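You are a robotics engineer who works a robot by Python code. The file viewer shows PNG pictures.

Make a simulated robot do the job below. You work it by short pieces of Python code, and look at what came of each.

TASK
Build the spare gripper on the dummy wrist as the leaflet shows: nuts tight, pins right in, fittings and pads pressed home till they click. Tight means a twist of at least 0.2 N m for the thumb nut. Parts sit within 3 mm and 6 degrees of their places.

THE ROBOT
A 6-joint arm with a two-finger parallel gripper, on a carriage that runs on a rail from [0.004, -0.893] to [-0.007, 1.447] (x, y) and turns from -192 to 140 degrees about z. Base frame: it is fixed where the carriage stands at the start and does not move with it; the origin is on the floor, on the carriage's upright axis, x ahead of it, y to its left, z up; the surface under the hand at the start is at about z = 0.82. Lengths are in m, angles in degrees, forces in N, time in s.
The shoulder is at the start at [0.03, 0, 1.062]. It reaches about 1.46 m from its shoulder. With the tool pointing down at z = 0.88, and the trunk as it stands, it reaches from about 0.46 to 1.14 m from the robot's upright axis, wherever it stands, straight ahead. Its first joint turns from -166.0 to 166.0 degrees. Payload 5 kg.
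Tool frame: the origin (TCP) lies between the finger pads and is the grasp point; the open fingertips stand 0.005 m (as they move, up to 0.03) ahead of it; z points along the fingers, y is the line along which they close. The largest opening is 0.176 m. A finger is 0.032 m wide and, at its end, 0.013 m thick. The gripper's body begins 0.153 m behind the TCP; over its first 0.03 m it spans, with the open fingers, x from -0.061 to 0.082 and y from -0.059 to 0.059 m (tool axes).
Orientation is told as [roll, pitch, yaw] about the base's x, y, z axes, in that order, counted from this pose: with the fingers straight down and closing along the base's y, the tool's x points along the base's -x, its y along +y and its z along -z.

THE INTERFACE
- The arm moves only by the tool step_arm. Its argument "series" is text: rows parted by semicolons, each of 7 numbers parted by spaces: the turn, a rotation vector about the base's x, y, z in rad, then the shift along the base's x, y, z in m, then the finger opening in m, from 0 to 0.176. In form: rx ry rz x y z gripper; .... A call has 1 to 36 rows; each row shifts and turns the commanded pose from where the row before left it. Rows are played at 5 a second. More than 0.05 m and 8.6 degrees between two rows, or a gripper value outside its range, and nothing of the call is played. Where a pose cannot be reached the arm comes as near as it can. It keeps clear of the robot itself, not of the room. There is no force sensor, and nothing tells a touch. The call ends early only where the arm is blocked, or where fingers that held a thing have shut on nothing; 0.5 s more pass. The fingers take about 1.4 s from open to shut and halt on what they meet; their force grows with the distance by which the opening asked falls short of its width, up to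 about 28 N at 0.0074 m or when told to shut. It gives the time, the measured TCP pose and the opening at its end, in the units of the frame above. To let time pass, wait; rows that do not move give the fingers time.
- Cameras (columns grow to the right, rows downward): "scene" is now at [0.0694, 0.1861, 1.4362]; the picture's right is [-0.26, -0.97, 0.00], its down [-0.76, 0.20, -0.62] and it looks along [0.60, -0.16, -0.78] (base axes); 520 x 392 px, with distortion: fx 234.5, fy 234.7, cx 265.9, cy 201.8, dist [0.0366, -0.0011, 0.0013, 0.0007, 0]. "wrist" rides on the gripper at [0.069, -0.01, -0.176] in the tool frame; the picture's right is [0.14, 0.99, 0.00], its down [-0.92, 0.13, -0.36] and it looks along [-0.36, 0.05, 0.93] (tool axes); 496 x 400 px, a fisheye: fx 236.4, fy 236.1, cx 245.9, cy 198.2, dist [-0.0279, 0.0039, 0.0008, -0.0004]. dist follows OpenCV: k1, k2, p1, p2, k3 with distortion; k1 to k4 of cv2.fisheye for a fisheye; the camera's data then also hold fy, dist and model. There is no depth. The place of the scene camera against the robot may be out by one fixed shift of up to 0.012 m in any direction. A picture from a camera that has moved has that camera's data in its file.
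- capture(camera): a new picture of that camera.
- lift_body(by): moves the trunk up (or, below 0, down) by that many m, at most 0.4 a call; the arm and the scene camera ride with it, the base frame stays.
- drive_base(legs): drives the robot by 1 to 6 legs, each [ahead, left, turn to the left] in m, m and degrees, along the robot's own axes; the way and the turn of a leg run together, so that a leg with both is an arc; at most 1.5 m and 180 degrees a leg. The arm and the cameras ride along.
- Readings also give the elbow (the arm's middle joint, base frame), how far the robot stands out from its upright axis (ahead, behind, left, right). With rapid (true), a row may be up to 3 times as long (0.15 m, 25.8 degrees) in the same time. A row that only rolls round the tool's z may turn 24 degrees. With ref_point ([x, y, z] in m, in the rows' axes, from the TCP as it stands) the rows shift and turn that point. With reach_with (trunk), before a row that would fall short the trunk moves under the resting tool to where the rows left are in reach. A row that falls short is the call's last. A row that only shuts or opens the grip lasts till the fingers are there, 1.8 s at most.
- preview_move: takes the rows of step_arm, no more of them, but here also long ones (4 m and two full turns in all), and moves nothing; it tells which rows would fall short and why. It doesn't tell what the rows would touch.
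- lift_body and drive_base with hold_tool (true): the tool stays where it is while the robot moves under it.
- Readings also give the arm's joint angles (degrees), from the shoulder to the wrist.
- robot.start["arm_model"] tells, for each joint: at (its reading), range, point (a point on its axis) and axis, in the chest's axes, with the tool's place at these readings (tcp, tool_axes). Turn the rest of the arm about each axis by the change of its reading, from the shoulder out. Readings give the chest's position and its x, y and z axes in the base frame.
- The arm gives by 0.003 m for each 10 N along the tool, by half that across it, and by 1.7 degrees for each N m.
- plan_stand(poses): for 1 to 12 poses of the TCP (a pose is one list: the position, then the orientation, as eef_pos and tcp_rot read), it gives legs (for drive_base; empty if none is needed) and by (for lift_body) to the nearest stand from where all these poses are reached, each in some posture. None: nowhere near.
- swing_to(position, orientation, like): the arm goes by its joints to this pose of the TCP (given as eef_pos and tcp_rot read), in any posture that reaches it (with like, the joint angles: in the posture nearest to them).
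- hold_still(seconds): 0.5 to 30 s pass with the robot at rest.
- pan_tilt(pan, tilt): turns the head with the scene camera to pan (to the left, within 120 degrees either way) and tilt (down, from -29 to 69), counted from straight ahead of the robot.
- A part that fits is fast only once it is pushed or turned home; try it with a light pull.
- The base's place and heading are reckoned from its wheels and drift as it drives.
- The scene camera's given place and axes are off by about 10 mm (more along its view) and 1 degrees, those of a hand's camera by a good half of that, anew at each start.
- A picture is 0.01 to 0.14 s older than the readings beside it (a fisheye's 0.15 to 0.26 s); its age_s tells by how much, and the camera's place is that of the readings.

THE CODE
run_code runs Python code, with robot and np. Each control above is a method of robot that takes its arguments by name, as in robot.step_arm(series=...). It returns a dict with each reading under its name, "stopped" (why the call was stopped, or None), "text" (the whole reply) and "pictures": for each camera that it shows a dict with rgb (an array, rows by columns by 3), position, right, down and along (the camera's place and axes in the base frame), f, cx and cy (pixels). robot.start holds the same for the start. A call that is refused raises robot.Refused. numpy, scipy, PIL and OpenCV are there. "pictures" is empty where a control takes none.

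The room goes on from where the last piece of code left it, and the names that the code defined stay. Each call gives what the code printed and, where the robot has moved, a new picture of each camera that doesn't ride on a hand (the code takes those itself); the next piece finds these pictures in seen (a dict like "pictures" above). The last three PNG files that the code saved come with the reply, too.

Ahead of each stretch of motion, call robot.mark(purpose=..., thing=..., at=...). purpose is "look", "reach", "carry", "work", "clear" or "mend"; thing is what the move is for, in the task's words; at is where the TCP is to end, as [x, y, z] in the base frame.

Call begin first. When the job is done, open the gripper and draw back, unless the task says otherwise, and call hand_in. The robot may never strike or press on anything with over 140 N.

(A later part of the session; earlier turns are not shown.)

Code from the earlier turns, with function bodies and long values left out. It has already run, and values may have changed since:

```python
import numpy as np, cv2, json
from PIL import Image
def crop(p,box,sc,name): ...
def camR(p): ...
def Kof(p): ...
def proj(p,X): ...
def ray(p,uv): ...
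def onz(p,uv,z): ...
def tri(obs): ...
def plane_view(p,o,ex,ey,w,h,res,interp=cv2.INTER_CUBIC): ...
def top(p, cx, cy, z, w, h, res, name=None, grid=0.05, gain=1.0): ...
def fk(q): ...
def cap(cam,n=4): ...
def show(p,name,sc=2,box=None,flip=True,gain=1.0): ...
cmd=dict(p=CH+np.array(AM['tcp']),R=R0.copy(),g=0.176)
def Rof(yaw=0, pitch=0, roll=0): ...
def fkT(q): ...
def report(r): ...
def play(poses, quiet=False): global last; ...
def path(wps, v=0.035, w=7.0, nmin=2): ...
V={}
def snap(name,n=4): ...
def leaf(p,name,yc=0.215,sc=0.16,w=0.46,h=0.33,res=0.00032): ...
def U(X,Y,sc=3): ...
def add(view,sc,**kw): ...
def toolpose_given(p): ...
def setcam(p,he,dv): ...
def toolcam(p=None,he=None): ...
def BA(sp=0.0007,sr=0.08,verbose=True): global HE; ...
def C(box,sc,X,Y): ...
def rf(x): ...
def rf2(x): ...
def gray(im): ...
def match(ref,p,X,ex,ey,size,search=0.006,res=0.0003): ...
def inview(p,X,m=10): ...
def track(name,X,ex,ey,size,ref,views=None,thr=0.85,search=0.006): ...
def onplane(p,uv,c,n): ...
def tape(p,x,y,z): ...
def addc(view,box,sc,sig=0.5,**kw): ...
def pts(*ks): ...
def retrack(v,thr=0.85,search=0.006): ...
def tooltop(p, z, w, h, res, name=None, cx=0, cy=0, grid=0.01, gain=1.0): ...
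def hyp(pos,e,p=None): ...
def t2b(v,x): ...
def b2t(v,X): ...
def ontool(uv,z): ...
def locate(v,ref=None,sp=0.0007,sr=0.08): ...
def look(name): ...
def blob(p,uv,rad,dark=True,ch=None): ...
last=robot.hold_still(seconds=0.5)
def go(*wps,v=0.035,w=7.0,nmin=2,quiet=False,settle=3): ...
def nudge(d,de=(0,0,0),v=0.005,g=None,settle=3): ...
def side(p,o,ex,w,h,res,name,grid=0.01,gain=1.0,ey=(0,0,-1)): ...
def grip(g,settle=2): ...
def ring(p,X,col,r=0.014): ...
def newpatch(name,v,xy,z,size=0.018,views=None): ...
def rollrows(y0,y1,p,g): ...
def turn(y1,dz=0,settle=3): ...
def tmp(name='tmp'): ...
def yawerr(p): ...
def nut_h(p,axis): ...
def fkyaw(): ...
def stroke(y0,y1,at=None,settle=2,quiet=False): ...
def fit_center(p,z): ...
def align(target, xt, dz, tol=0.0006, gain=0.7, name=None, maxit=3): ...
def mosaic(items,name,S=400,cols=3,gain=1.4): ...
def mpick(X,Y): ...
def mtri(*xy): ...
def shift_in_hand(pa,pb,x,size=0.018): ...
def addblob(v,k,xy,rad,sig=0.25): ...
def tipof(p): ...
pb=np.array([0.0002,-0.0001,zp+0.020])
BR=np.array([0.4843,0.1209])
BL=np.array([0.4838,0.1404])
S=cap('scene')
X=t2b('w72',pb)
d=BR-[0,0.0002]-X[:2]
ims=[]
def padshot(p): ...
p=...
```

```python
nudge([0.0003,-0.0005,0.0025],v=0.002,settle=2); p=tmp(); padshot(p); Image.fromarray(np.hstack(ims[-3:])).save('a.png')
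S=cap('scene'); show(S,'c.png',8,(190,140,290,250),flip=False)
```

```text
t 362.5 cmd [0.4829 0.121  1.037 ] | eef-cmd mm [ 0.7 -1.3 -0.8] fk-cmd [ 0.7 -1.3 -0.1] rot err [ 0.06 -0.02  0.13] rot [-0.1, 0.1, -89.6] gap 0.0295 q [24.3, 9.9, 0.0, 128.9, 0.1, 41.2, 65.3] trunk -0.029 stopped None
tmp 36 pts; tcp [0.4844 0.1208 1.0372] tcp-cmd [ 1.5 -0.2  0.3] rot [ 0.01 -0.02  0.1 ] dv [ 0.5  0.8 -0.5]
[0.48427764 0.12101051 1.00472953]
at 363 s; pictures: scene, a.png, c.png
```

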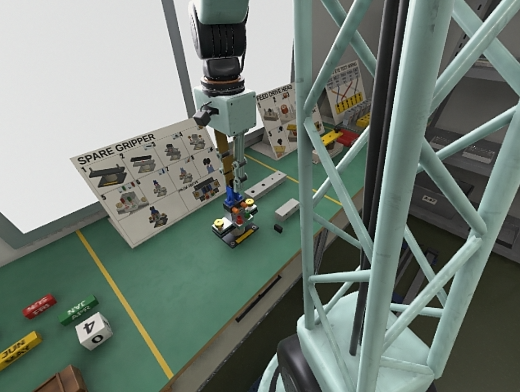

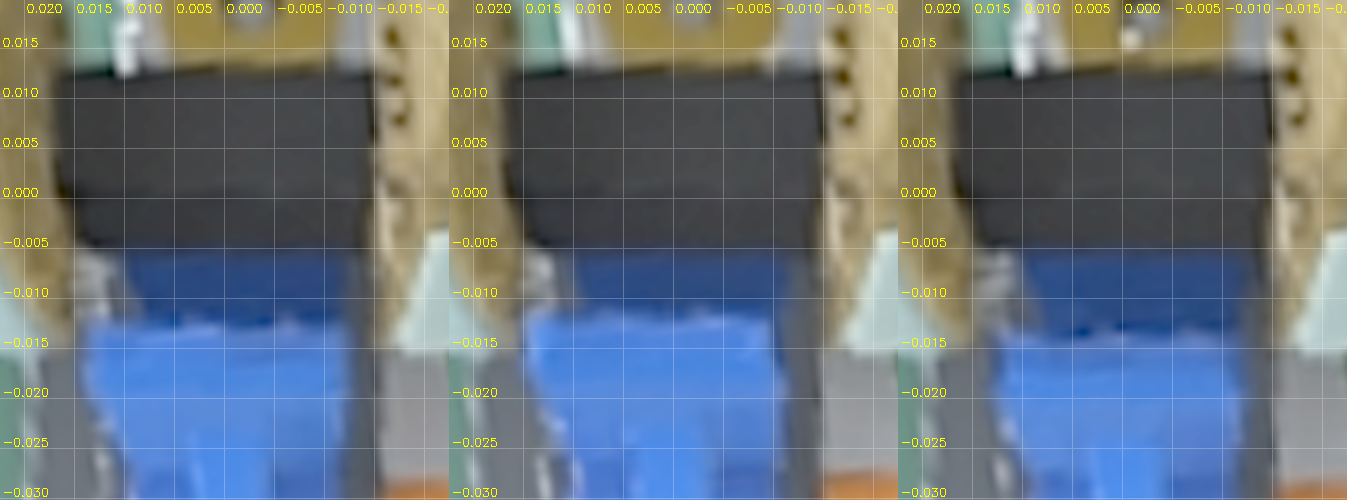

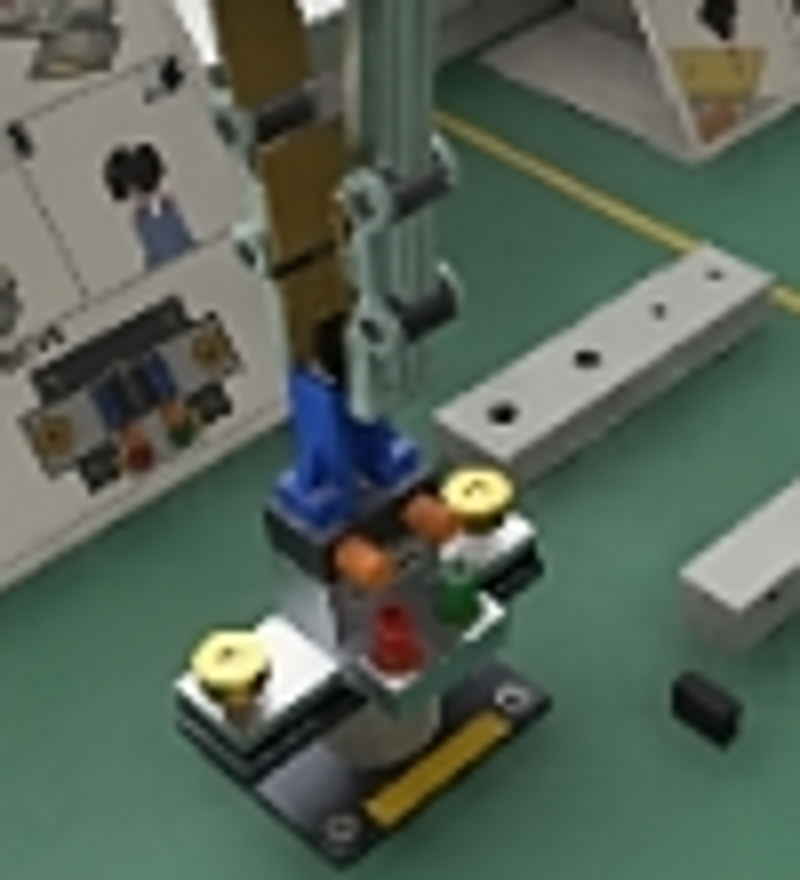

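```python
Sfree=cap('scene',8)
robot.mark(purpose='mend',thing='first pad',at=[0.4843,0.1209,1.054])
nudge([0,0,0.017],v=0.006,settle=2); look('w73'); X=t2b('w73',pb); d=BR-[0,0.0002]-X[:2]; print(X,d)
Sclear=cap('scene',8); REC=[]
def rec(tag):
    p=tmp(); s=cap('scene',8); REC.append((tag,cmd['p'].copy(),p,s)); print('   ',tag,'cmd z %.4f tcp z %.4f'%(cmd['p'][2],p['tp'][2])); return p
assert np.linalg.norm(d)<0.002
robot.mark(purpose='work',thing='first pad',at=[0.4843,0.1209,1.032])
p0=cmd['p']+[d[0]*0.7,d[1]*0.7,0]
go((p0+[0,0,-0.001],None,None),(p0+[0,0,-0.008],None,None),v=0.002,settle=1,quiet=True); p=rec('start')
assert p['tp'][2]-cmd['p'][2]<0.002
for z in(1.0345,1.0325,1.031,1.0295,1.0235):
    go((np.r_[cmd['p'][:2],z],None,None),v=0.003,settle=1,quiet=True); p=rec('press')
```

```text
t 364.1 cmd [0.4829 0.121  1.054 ] | eef-cmd mm [ 1.9 -0.5 -0.3] fk-cmd [ 2.1 -1.   0.4] rot err [ 0.06 -0.02  0.13] rot [-0.1, 0.1, -89.6] gap 0.0295 q [24.2, 8.8, 0.0, 127.6, 0.1, 43.6, 65.4] trunk -0.029 stopped None
w73 37 pts; tcp [0.4853 0.1211 1.0547] tcp-cmd [2.4 0.1 0.7] rot [0.07 0.09 0.11] dv [ 0.3  0.3 -1.8]
[0.48514103 0.1213332  1.02220284] [-0.00084103 -0.0006332 ]
tmp 36 pts; tcp [0.4842 0.121  1.0463] tcp-cmd [1.9 0.5 0.3] rot [0.01 0.07 0.12] dv [-0.3  0.1 -1.2]
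    start cmd z 1.0460 tcp z 1.0463
tmp 34 pts; tcp [0.4838 0.1208 1.0349] tcp-cmd [1.5 0.3 0.4] rot [-0.04 -0.02  0.08] dv [ 0.5 -0.8  0.3]
    press cmd z 1.0345 tcp z 1.0349
tmp 36 pts; tcp [0.4837 0.1209 1.0337] tcp-cmd [1.4 0.4 1.2] rot [-0.    0.04  0.08] dv [ 0.  -0.6 -1.6]
    press cmd z 1.0325 tcp z 1.0337
tmp 35 pts; tcp [0.4845 0.1204 1.0323] tcp-cmd [ 2.2 -0.1  1.3] rot [ 0.03 -0.04  0.09] dv [-0.2 -1.1  0.1]
    press cmd z 1.0310 tcp z 1.0323
tmp 35 pts; tcp [0.4846 0.1206 1.032 ] tcp-cmd [ 2.3 -0.   2.5] rot [-0.14 -0.04  0.11] dv [0.8 0.1 0.6]
    press cmd z 1.0295 tcp z 1.0320
tmp 35 pts; tcp [0.4846 0.1207 1.032 ] tcp-cmd [2.3 0.1 8.5] rot [-0.18 -0.12  0.1 ] dv [ 0.7 -0.7 -0.8]
    press cmd z 1.0235 tcp z 1.0320
at 371 s; pictures: scene
```

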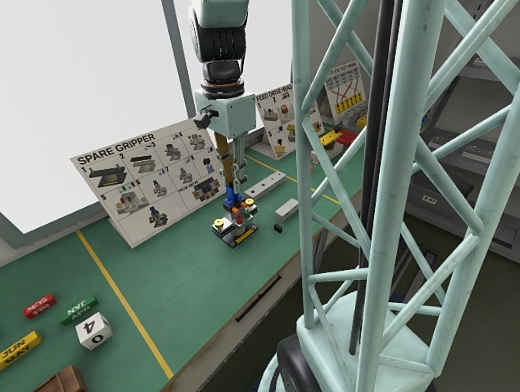

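```python
for z in(1.0320,1.0328):
    go((np.r_[cmd['p'][:2],z],None,None),v=0.003,settle=2,quiet=True); p=rec('pull')
def sdiff(a,b,box=(220,180,260,220)):
    A=a['rgb'][box[1]:box[3],box[0]:box[2]].astype(float); B=b['rgb'][box[1]:box[3],box[0]:box[2]].astype(float)
    return cv2.resize(np.clip(128+3*(A-B),0,255).astype(np.uint8),None,fx=9,fy=9,interpolation=cv2.INTER_NEAREST)
ref=REC[4][3]
Image.fromarray(np.hstack([cv2.resize(ref['rgb'][180:220,220:260],None,fx=9,fy=9,interpolation=cv2.INTER_NEAREST),sdiff(REC[-2][3],ref),sdiff(REC[-1][3],ref),sdiff(Sfree,ref)])).save('a.png')
```

```text
tmp 35 pts; tcp [0.4845 0.1206 1.0321] tcp-cmd [2.3 0.  0.1] rot [-0.01 -0.06  0.08] dv [ 0.6 -1.2 -0.8]
    pull cmd z 1.0320 tcp z 1.0321
tmp 34 pts; tcp [0.4845 0.1205 1.033 ] tcp-cmd [ 2.3 -0.1  0.2] rot [ 0.03 -0.07  0.1 ] dv [ 0.3 -0.6  0. ]
    pull cmd z 1.0328 tcp z 1.0330
at 373 s; pictures: scene, a.png
```

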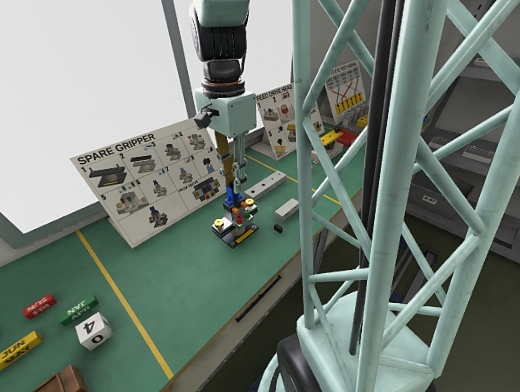

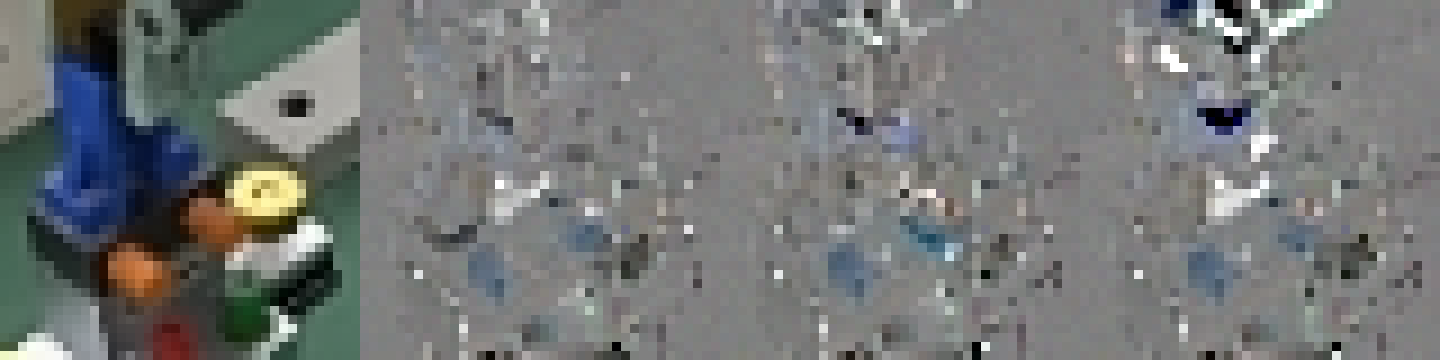

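```python
go((np.r_[cmd['p'][:2],1.0335],None,None),v=0.003,settle=2,quiet=True); p=rec('pull')
ref=REC[-3][3]
Image.fromarray(np.hstack([cv2.resize(ref['rgb'][180:220,220:260],None,fx=9,fy=9,interpolation=cv2.INTER_NEAREST),sdiff(REC[-2][3],ref),sdiff(REC[-1][3],ref),sdiff(Sfree,ref)])).save('a.png')
def pinc(s,box=(240,200,247,209)):
    a=s['rgb'][box[1]:box[3],box[0]:box[2]].astype(float); w=np.clip(a[...,0]-1.3*a[...,1],0,None); Y,X=np.mgrid[:w.shape[0],:w.shape[1]]; return np.round([(w*X).sum()/w.sum(),(w*Y).sum()/w.sum()],3)
for t_,c_,p_,s in REC: print(t_,round(c_[2],4),round(p_['tp'][2],4),pinc(s))
print('free',pinc(Sfree),'clear',pinc(Sclear))
```

```text
tmp 36 pts; tcp [0.4843 0.1207 1.033 ] tcp-cmd [ 2.   0.1 -0.5] rot [-0.1  -0.17  0.14] dv [-0.4 -0.5 -0.5]
    pull cmd z 1.0335 tcp z 1.0330
start 1.046 1.0463 [3.151 4.283]
press 1.0345 1.0349 [3.178 4.278]
press 1.0325 1.0337 [3.154 4.286]
press 1.031 1.0323 [3.18  4.276]
press 1.0295 1.032 [3.158 4.311]
press 1.0235 1.032 [3.113 4.348]
pull 1.032 1.0321 [3.153 4.232]
pull 1.0328 1.033 [3.281 4.068]
pull 1.0335 1.033 [3.267 4.118]
free [3.215 4.262] clear [3.185 4.334]
at 374 s; pictures: scene, a.png
```

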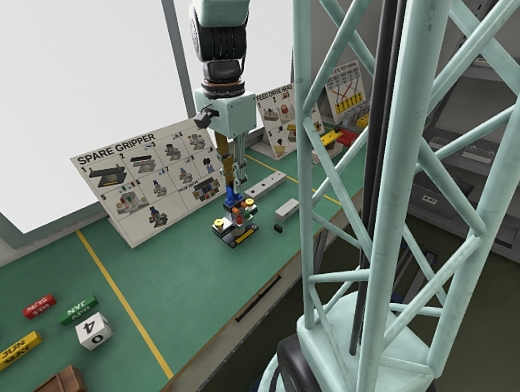

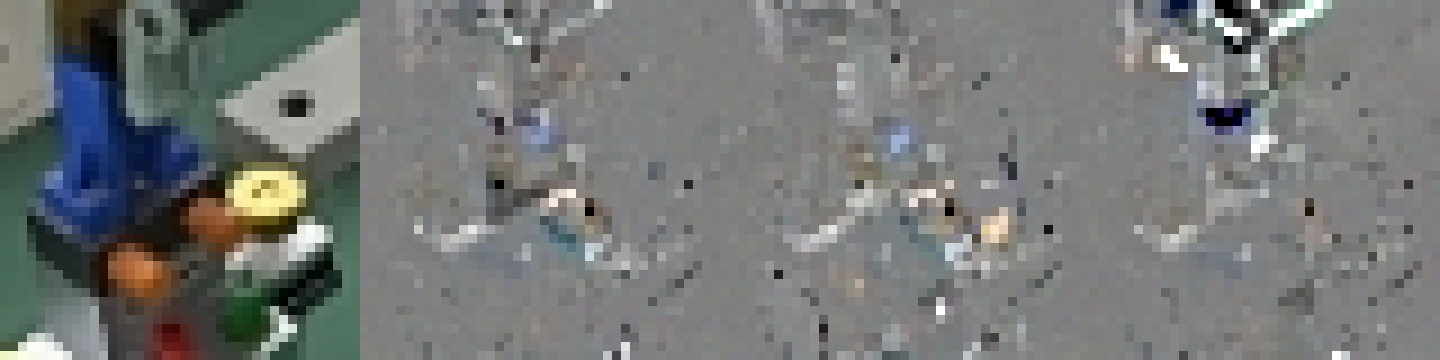

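```python
go((np.r_[cmd['p'][:2],1.029],None,None),v=0.004,settle=0)
robot.mark(purpose='clear',thing='first pad',at=[0.482,0.118,1.065])
play([(np.r_[cmd['p'][:2],1.031],cmd['R'],cmd['g']),(np.r_[cmd['p'][:2],1.031],cmd['R'],0.042)])
PAD1=np.array([0.3855,0.0319,0.840])
robot.mark(purpose='reach',thing='second pad',at=[0.3855,0.037,0.853])
go(([0.482,0.118,1.065],None,0.043),([0.44,0.085,1.07],None,None),([0.392,0.043,0.97],-90,None),([0.3855,0.0375,0.882],-90,None),v=0.038,settle=3)
look('w74'); print(b2t('w74',PAD1))
show(V['w74'],'a.png',3); tooltop(V['w74'],V['w74']['tp'][2]-0.840,0.07,0.05,0.0001,'b.png',gain=1.4,grid=0.005)
```

```text
t 374.9 cmd [0.4823 0.1206 1.029 ] | eef-cmd mm [ 2.3 -0.1  3.2] fk-cmd [ 1.2 -0.9  2.9] rot err [ 0.01 -0.11  0.13] rot [0.1, -0.2, -89.7] gap 0.0295 q [24.3, 10.2, 0.0, 129.3, 0.1, 40.4, 65.3] trunk -0.029 stopped None
t 375.8 cmd [0.4823 0.1206 1.031 ] | eef-cmd mm [ 1.9 -1.2  0.8] fk-cmd [ 2.7 -1.5 -0.3] rot err [ 0.01 -0.11  0.03] rot [0.1, -0.2, -89.7] gap 0.0419 q [24.3, 10.4, 0.0, 129.2, 0.1, 40.3, 65.4] trunk -0.029 stopped None
t 378.5 cmd [0.3855 0.0375 0.882 ] | eef-cmd mm [ 2.1  0.3 -0.5] fk-cmd [ 2.2 -1.3  0.1] rot err [-0.02 -0.11  0.31] rot [0.1, -0.2, -89.7] gap 0.0419 q [38.8, 21.3, 0.0, 141.4, 0.2, 17.2, 50.7] trunk -0.029 stopped None
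w74 10 pts; tcp [0.3873 0.0379 0.8827] tcp-cmd [1.8 0.4 0.7] rot [-0.04 -0.07  0.3 ] dv [-0.3  0.2  0.1]
[-0.00594248 -0.00188139  0.04267359]
at 379 s; pictures: scene, a.png, b.png
```

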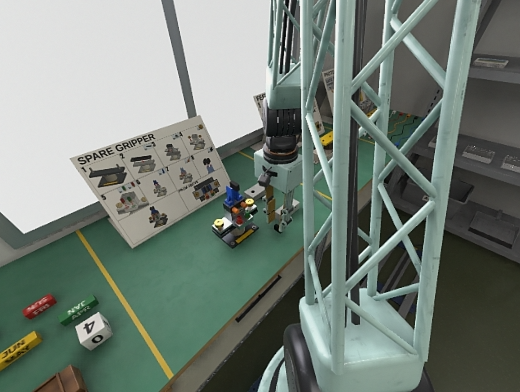

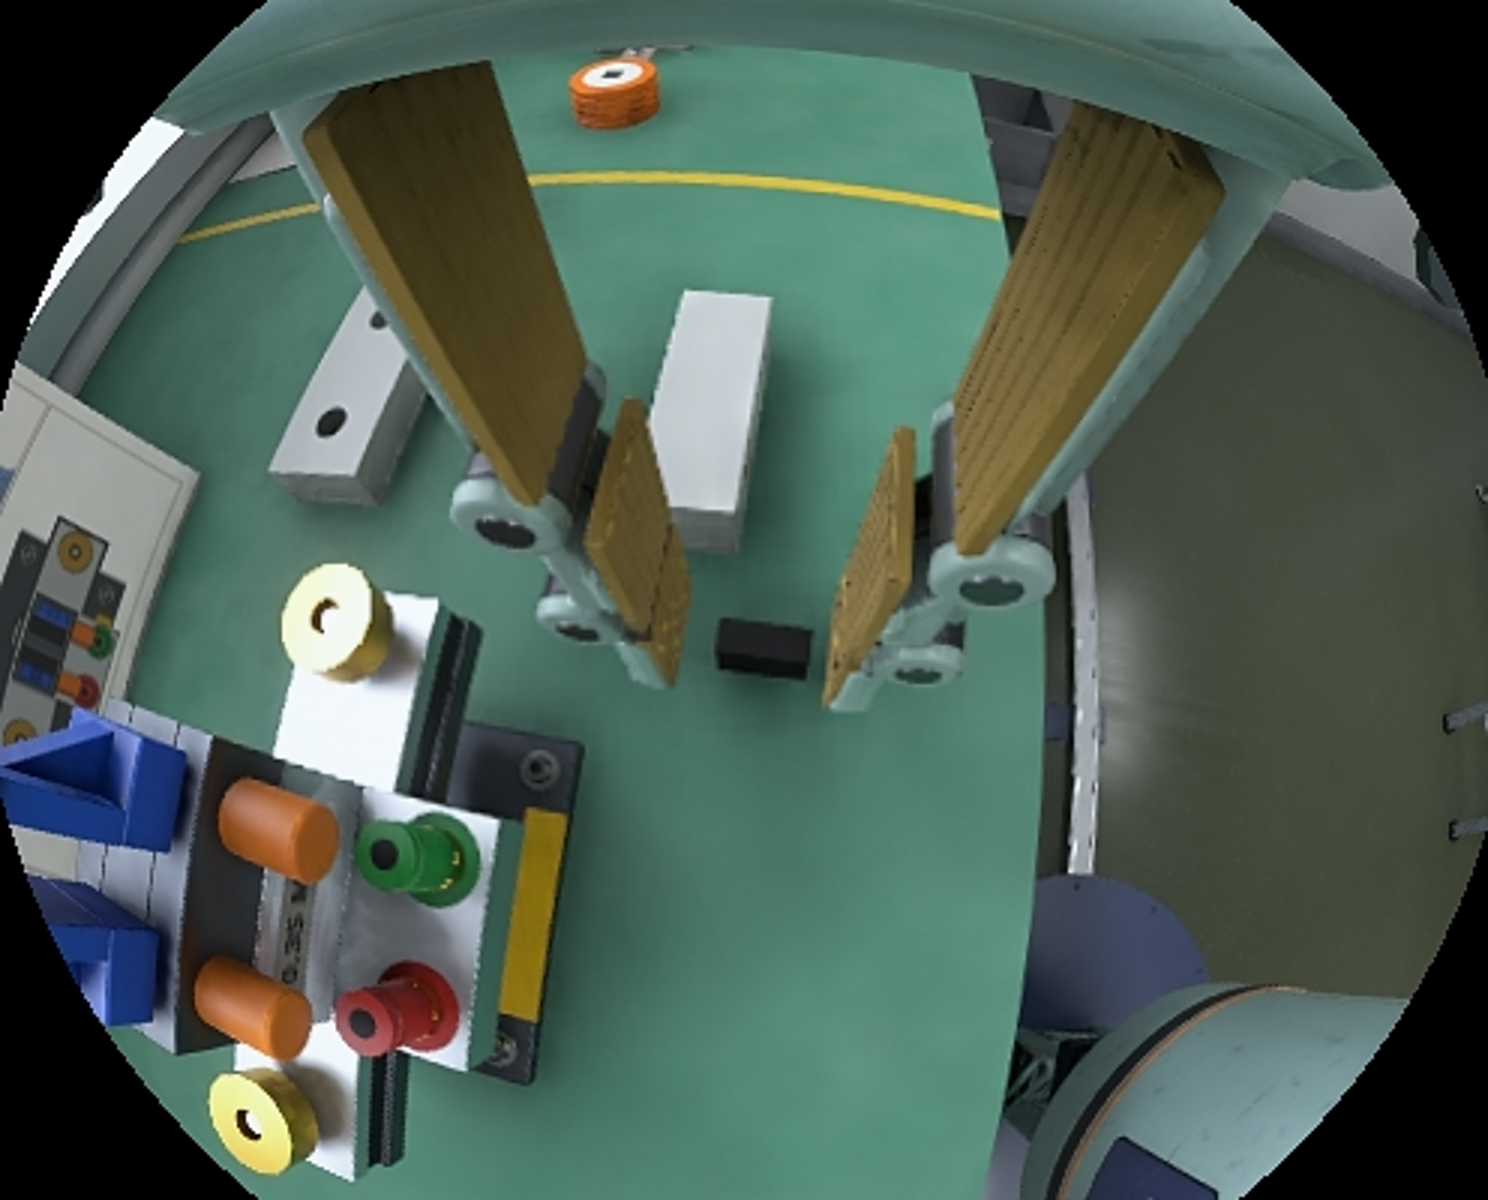

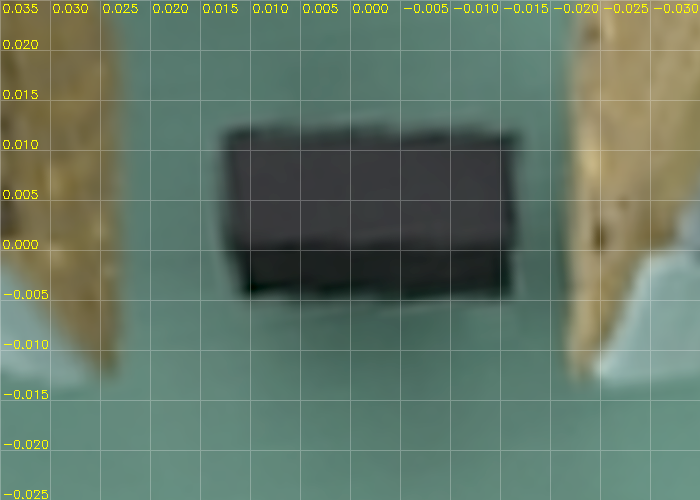

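```python
nudge([-0.001,0,-0.029],v=0.012,g=0.039,settle=0)
grip(0.014,2)
look('w75')
print(cmd['p'],V['w75']['tp'],last.get('gripper'), [k for k in last.keys()])
zp=V['w75']['tp'][2]-0.840
print(zp)
import inspect
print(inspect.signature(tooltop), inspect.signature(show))
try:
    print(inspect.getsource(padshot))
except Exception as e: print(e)
print(pb)
```

```text
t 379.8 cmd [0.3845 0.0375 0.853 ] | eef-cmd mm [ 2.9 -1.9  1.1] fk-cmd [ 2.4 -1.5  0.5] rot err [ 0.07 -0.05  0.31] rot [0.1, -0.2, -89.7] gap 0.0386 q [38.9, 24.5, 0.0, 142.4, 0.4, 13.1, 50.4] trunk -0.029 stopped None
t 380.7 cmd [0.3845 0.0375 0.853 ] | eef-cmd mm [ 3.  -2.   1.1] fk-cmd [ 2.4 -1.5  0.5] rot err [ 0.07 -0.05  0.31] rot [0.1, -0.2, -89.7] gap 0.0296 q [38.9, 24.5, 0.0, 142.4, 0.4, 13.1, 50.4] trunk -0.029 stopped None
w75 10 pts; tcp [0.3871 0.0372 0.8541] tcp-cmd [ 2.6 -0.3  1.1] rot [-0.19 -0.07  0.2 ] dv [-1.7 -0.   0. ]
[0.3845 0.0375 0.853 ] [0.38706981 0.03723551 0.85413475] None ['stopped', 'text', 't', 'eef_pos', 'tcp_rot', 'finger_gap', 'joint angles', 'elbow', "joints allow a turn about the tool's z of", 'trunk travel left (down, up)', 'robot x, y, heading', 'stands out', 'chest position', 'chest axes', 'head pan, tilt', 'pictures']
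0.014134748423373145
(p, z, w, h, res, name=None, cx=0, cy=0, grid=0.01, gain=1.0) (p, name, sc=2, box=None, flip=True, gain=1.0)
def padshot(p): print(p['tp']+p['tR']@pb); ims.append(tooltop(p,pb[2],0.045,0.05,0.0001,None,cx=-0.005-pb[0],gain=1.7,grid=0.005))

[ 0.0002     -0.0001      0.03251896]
at 381 s; pictures: scene
```

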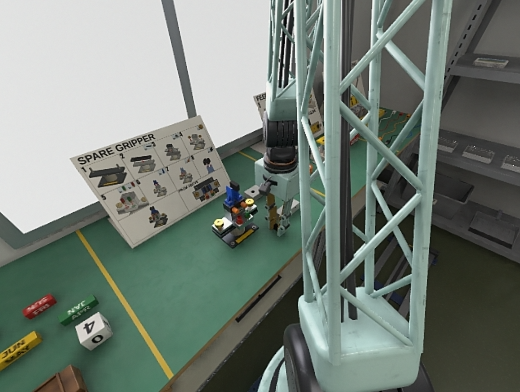

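```python
tooltop(V['w75'],zp,0.05,0.05,0.00007,'a.png',cx=0,gain=1.7,grid=0.005)
show(V['w75'],'b.png',2)
```

```text
at 381 s; pictures: a.png, b.png
```

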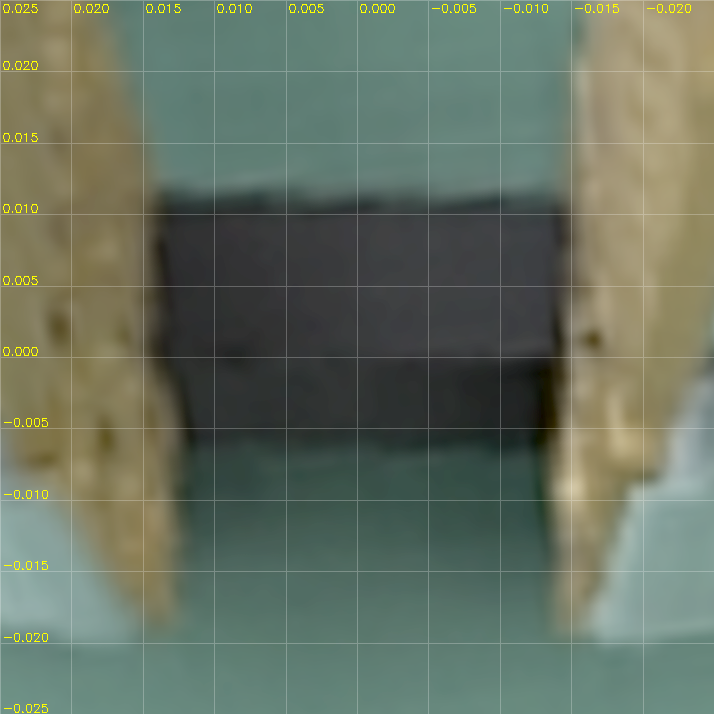

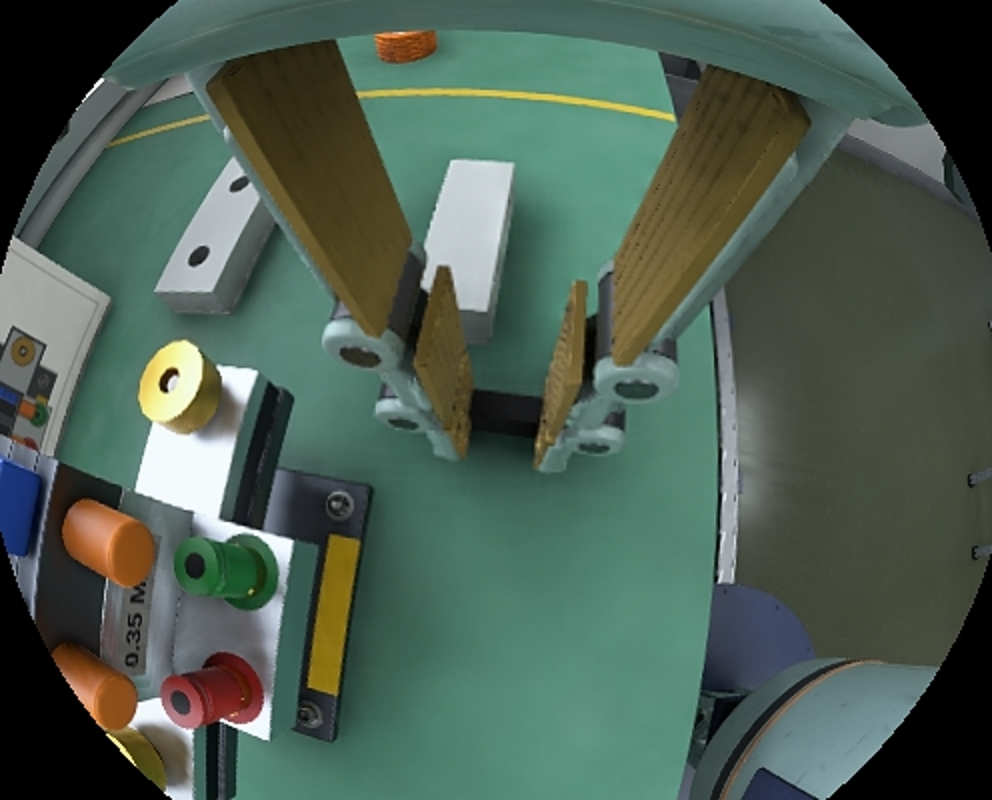

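```python
pb=np.array([-0.0052,-0.0001,zp+0.020])
robot.mark(purpose='carry',thing='second pad',at=[0.482,0.1456,1.055])
go(([0.3845,0.0375,0.98],None,None),([0.40,0.065,1.05],None,None),([0.44,0.115,1.075],-89.8,None),([0.482,0.1456,1.072],-89.8,None),settle=0)
nudge([0,0,-0.0165],v=0.008,settle=3)
look('w76')
ims=[]; padshot(V['w76'])
from PIL import Image
Image.fromarray(np.asarray(ims[0])).save('a.png')
show(V['w76'],'b.png',2)
print(BL)
```

```text
t 383.4 cmd [0.482  0.1456 1.072 ] | eef-cmd mm [ 1.2  1.3 -0.7] fk-cmd [ 0.5 -1.5 -0.3] rot err [-0.01  0.01  0.1 ] rot [0.0, 0.0, -89.7] gap 0.0296 q [21.7, 6.8, 0.0, 127.6, 0.0, 45.6, 68.0] trunk -0.029 stopped None
t 384.8 cmd [0.482  0.1456 1.0555] | eef-cmd mm [-0.6  0.  -0.7] fk-cmd [ 0.7 -1.2 -0.5] rot err [-0.02 -0.21  0.13] rot [0.1, 0.0, -89.7] gap 0.0296 q [21.7, 7.8, 0.0, 128.9, 0.1, 43.1, 67.9] trunk -0.029 stopped None
w76 40 pts; tcp [0.4825 0.1452 1.0548] tcp-cmd [ 0.5 -0.4 -0.7] rot [-0.05 -0.15  0.1 ] dv [0.9 0.3 0.5]
[0.48252002 0.13998539 1.0206572 ]
[0.4838 0.1404]
at 385 s; pictures: scene, a.png, b.png
```

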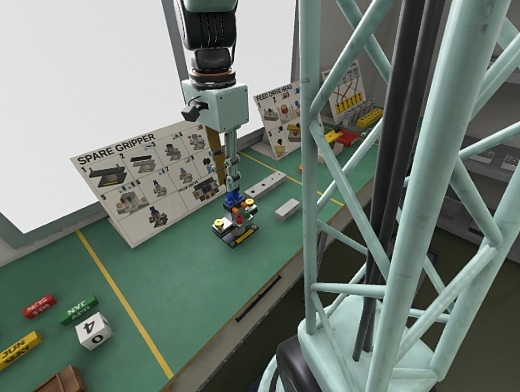

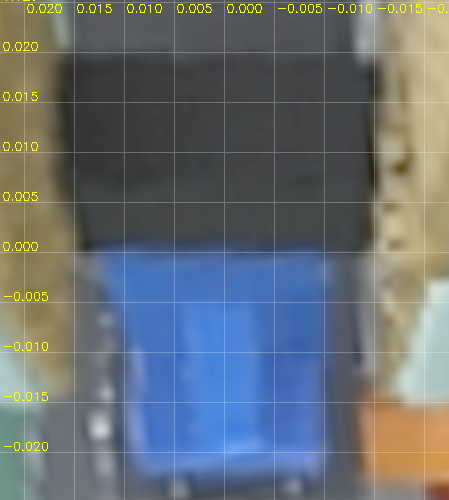

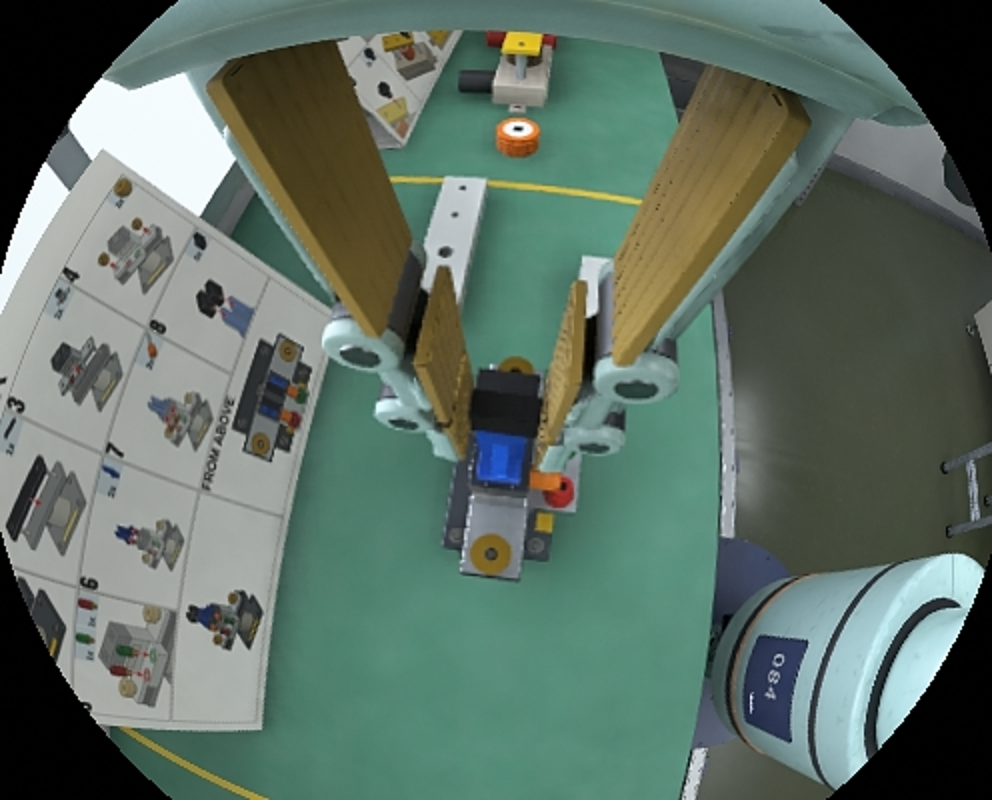

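```python
nudge([0.0010,0.0004,0],settle=1)
nudge([0,0,-0.006],v=0.002,settle=3)
look('w77')
ims=[]; padshot(V['w77'])
Image.fromarray(np.asarray(ims[0])).save('a.png')
s=cap('scene',4); show(s,'b.png',8,(190,140,290,250),flip=False)
```

```text
t 385.5 cmd [0.483  0.146  1.0555] | eef-cmd mm [ 0.6 -1.3 -0.9] fk-cmd [ 0.2 -1.8 -0.8] rot err [ 0.02 -0.11  0.03] rot [0.1, 0.0, -89.7] gap 0.0296 q [21.7, 7.9, 0.0, 128.8, 0.1, 43.2, 68.0] trunk -0.029 stopped None
t 387.2 cmd [0.483  0.146  1.0495] | eef-cmd mm [ 1.4 -1.  -1. ] fk-cmd [ 1.2 -0.8 -0.9] rot err [-0.01  0.01  0.1 ] rot [0.0, 0.0, -89.7] gap 0.0296 q [21.5, 8.4, 0.0, 129.1, 0.0, 42.5, 68.2] trunk -0.029 stopped None
w77 40 pts; tcp [0.4854 0.1457 1.049 ] tcp-cmd [ 2.4 -0.3 -0.5] rot [-0.07 -0.07  0.1 ] dv [-0.1 -1.  -0.2]
[0.48534387 0.14047394 1.01486379]
at 387 s; pictures: scene, a.png, b.png
```

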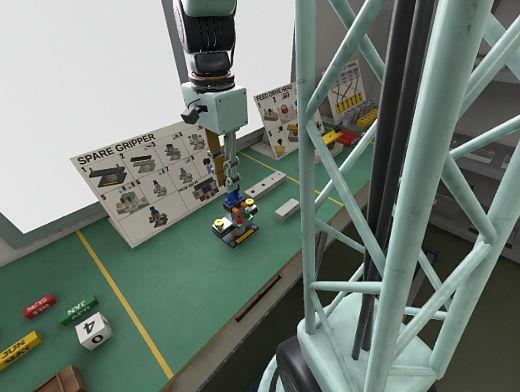

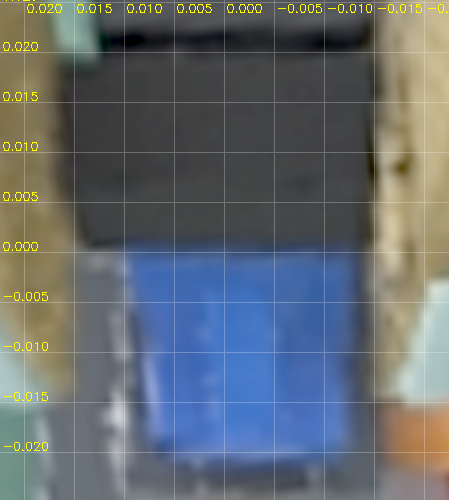

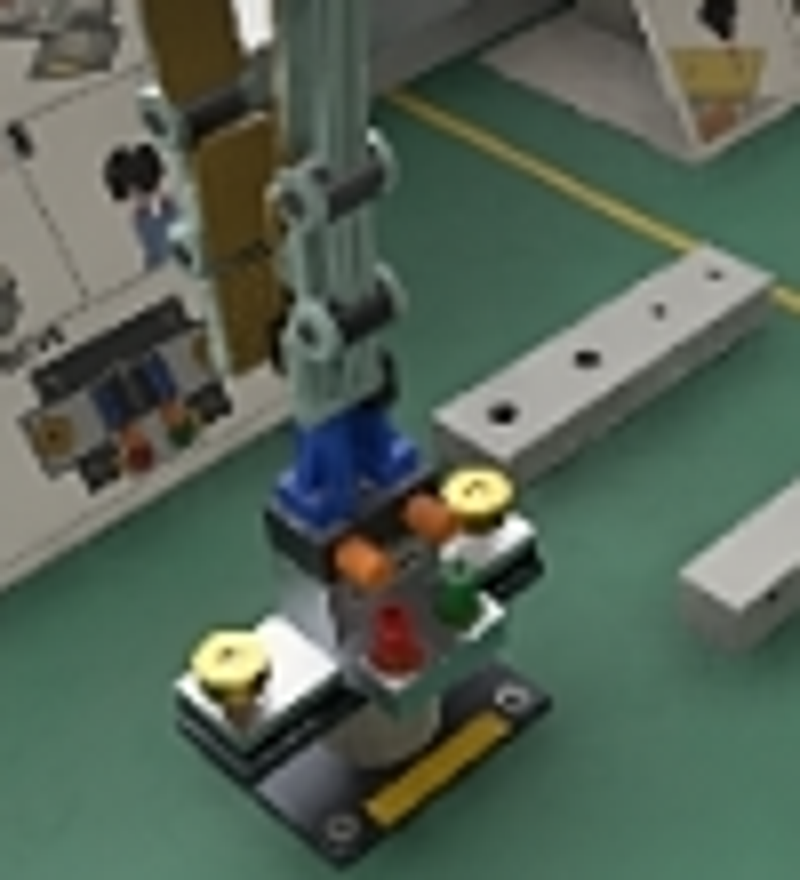

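```python
robot.mark(purpose='work',thing='second pad',at=[0.4838,0.1456,1.034])
REC.clear()
rec('entered')
nudge([-0.0010,0,-0.006],v=0.002,settle=0)
nudge([0,0,-0.0165],v=0.0025,settle=3)
p=rec('pressed')
ims=[]; padshot(p)
Image.fromarray(np.asarray(ims[0])).save('a.png')
show(p,'b.png',5,(170,130,330,270))
```

```text
tmp 39 pts; tcp [0.4854 0.1457 1.049 ] tcp-cmd [ 2.4 -0.3 -0.5] rot [-0.07 -0.07  0.1 ] dv [-0.1 -1.  -0.2]
    entered cmd z 1.0495 tcp z 1.0490
t 388.5 cmd [0.482  0.146  1.0435] | eef-cmd mm [ 1.9 -0.8  0.2] fk-cmd [ 1.  -0.8 -0.5] rot err [ 0.06 -0.02  0.03] rot [0.1, 0.0, -89.7] gap 0.0296 q [21.6, 8.7, 0.0, 129.6, 0.1, 41.7, 68.1] trunk -0.029 stopped None
t 391.0 cmd [0.482 0.146 1.027] | eef-cmd mm [ 1.5 -0.9  6.7] fk-cmd [ 2.1 -2.1  6.2] rot err [-0.07  0.03  0.08] rot [-0.1, 0.0, -89.7] gap 0.0296 q [21.6, 9.5, 0.0, 130.1, -0.1, 40.4, 68.2] trunk -0.029 stopped None
tmp 39 pts; tcp [0.4841 0.1454 1.0335] tcp-cmd [ 2.1 -0.6  6.5] rot [-0.13  0.04  0.09] dv [-0.4  0.6  0.5]
    pressed cmd z 1.0270 tcp z 1.0335
[0.48402463 0.14010227 0.99940468]
at 391 s; pictures: scene, a.png, b.png
```

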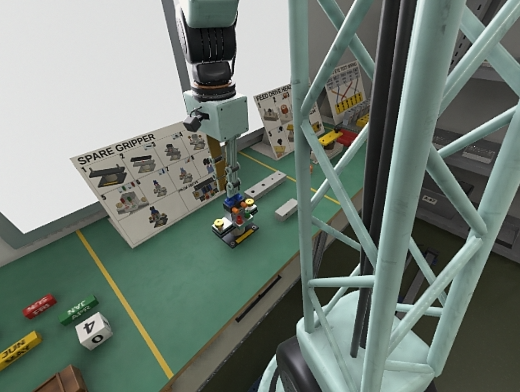

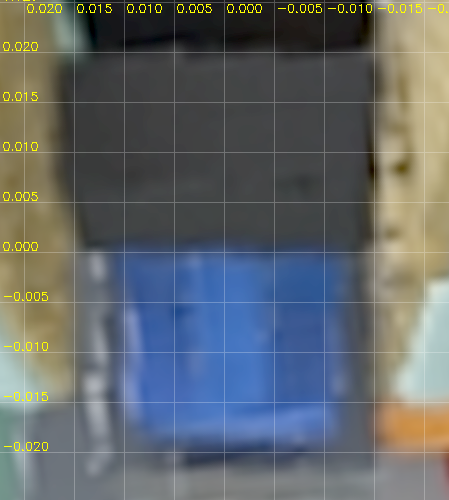

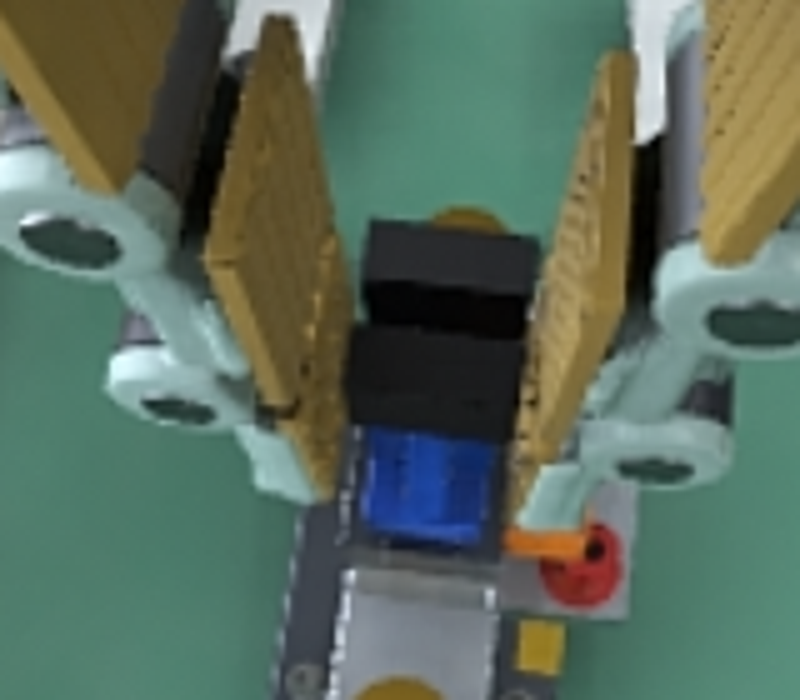

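```python
nudge([0,0,0.0078],v=0.002,settle=3)
p=rec('pull1')
for t,c,pp,s in REC: print(t,c[2],pp['tp'][2],pinc(s,(231,207,240,215)),pinc(s))
Image.fromarray(np.hstack([sdiff(REC[-1][3],REC[-2][3]),sdiff(REC[-2][3],REC[0][3])])).save('a.png')
ims=[]; padshot(REC[-2][2]); padshot(p)
Image.fromarray(np.hstack([np.asarray(i) for i in ims])).save('b.png')
```

```text
t 392.9 cmd [0.482  0.146  1.0348] | eef-cmd mm [ 1.6 -1.4 -1.2] fk-cmd [ 1.3 -1.3 -0.5] rot err [-0.04 -0.09  0.1 ] rot [0.1, 0.0, -89.7] gap 0.0296 q [21.6, 9.3, 0.0, 130.2, 0.0, 40.4, 68.1] trunk -0.029 stopped None
tmp 39 pts; tcp [0.4834 0.1455 1.0345] tcp-cmd [ 1.4 -0.5 -0.3] rot [-0.12 -0.06  0.1 ] dv [0.  0.2 0. ]
    pull1 cmd z 1.0348 tcp z 1.0345
entered 1.0495000000000005 1.04897638074104 [3.773 2.859] [3.196 4.247]
pressed 1.0270000000000006 1.0335277553326165 [3.727 2.736] [3.161 4.188]
pull1 1.0348000000000002 1.0345391188805153 [3.666 2.771] [3.2   4.231]
[0.48402463 0.14010227 0.99940468]
[0.48338254 0.14019026 1.00041504]
at 393 s; pictures: scene, a.png, b.png
```

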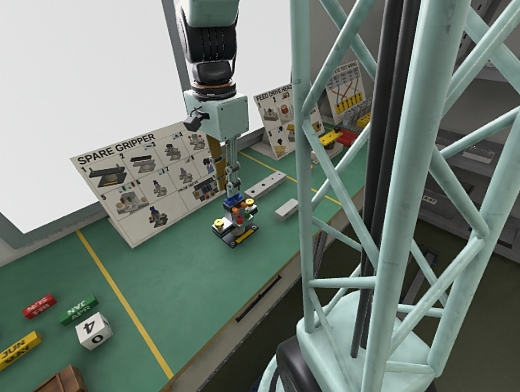

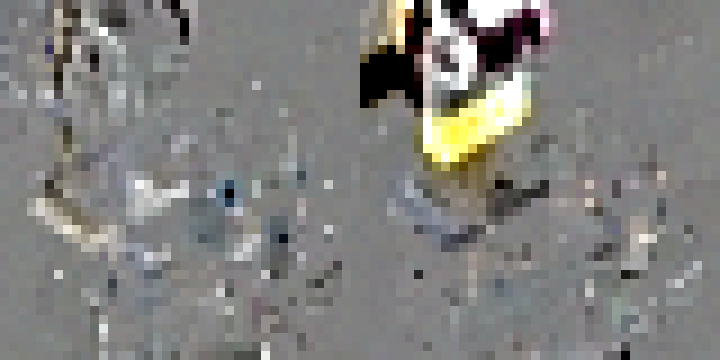

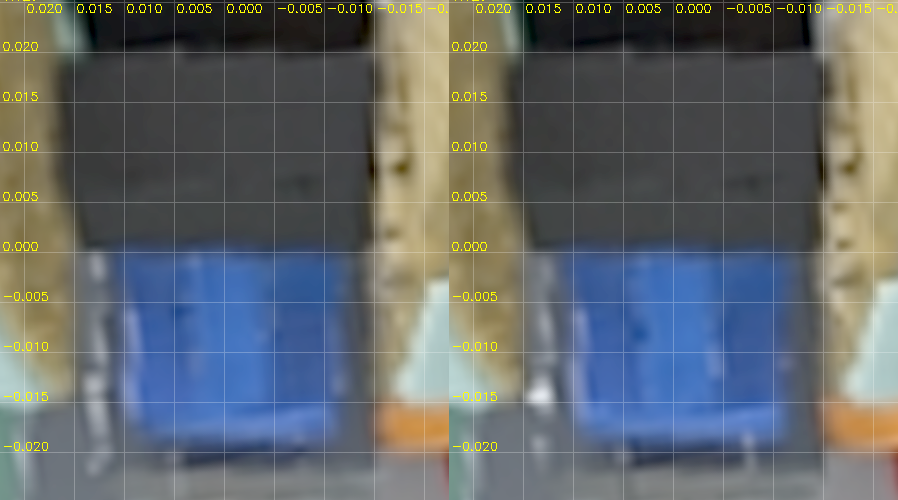

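```python
nudge([0,0,0.0008],v=0.002,settle=3)
p=rec('pull2')
for t,c,pp,s in REC: print(t,c[2],pp['tp'][2],pinc(s,(231,207,240,215)),pinc(s))
Image.fromarray(np.hstack([sdiff(REC[-1][3],REC[-2][3]),sdiff(REC[-1][3],REC[0][3])])).save('a.png')
ims=[]; padshot(REC[-2][2]); padshot(p)
Image.fromarray(np.hstack([np.asarray(i) for i in ims])).save('b.png')
```

```text
t 394.0 cmd [0.482  0.146  1.0356] | eef-cmd mm [ 1.6 -1.4 -1.9] fk-cmd [ 1.  -2.1 -1.3] rot err [-0.04 -0.09  0.1 ] rot [0.1, 0.0, -89.7] gap 0.0296 q [21.7, 9.3, 0.0, 130.2, 0.0, 40.4, 68.0] trunk -0.029 stopped None
tmp 39 pts; tcp [0.4835 0.1454 1.0347] tcp-cmd [ 1.5 -0.6 -0.9] rot [-0.08 -0.06  0.1 ] dv [-0.   0.2 -0. ]
    pull2 cmd z 1.0356 tcp z 1.0347
entered 1.0495000000000005 1.04897638074104 [3.773 2.859] [3.196 4.247]
pressed 1.0270000000000006 1.0335277553326165 [3.727 2.736] [3.161 4.188]
pull1 1.0348000000000002 1.0345391188805153 [3.666 2.771] [3.2   4.231]
pull2 1.0356 1.0346661482327102 [3.692 2.756] [3.238 4.249]
[0.48338254 0.14019026 1.00041504]
[0.48343657 0.1401135  1.00053832]
at 394 s; pictures: scene, a.png, b.png
```

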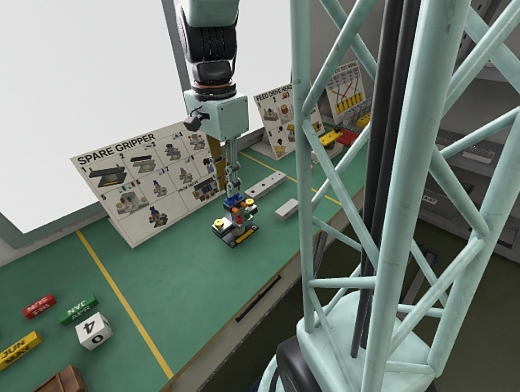

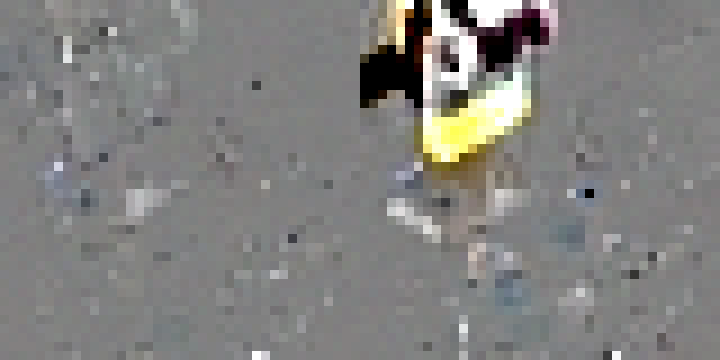

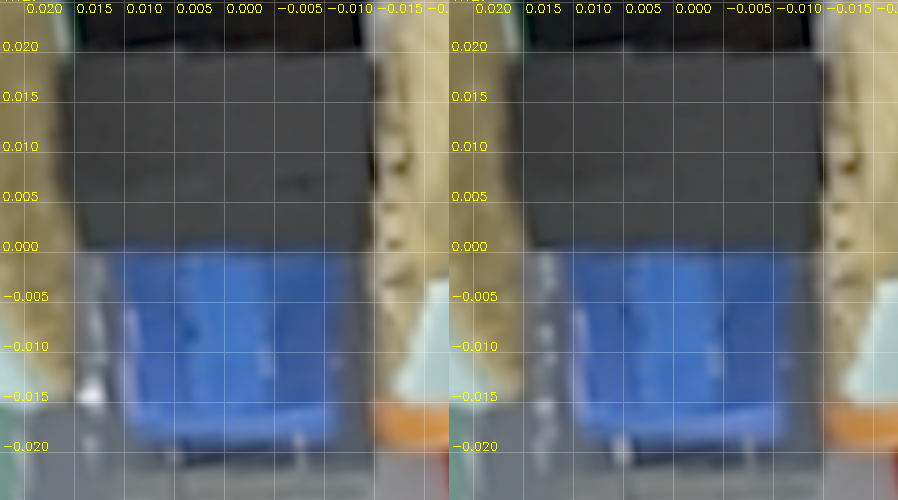

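```python
nudge([0,0,-0.0126],v=0.003,settle=3)
p=rec('reseat')
ims=[]; padshot(REC[1][2]); padshot(p)
Image.fromarray(np.hstack([np.asarray(i) for i in ims])).save('b.png')
show(p,'a.png',5,(170,130,330,270))
```

```text
t 395.9 cmd [0.482 0.146 1.023] | eef-cmd mm [ 1.2 -0.4  9. ] fk-cmd [ 2.  -2.4  9.8] rot err [-0.24 -0.23  0.05] rot [0.1, -0.3, -89.7] gap 0.0296 q [21.6, 9.4, 0.0, 130.3, -0.2, 40.0, 68.3] trunk -0.029 stopped None
tmp 38 pts; tcp [0.4839 0.1454 1.0332] tcp-cmd [ 1.9 -0.6 10.2] rot [-0.31 -0.25  0.07] dv [ 0.1 -0.1  0.4]
    reseat cmd z 1.0230 tcp z 1.0332
[0.48402463 0.14010227 0.99940468]
[0.48394765 0.14002916 0.99907854]
at 396 s; pictures: scene, b.png, a.png
```

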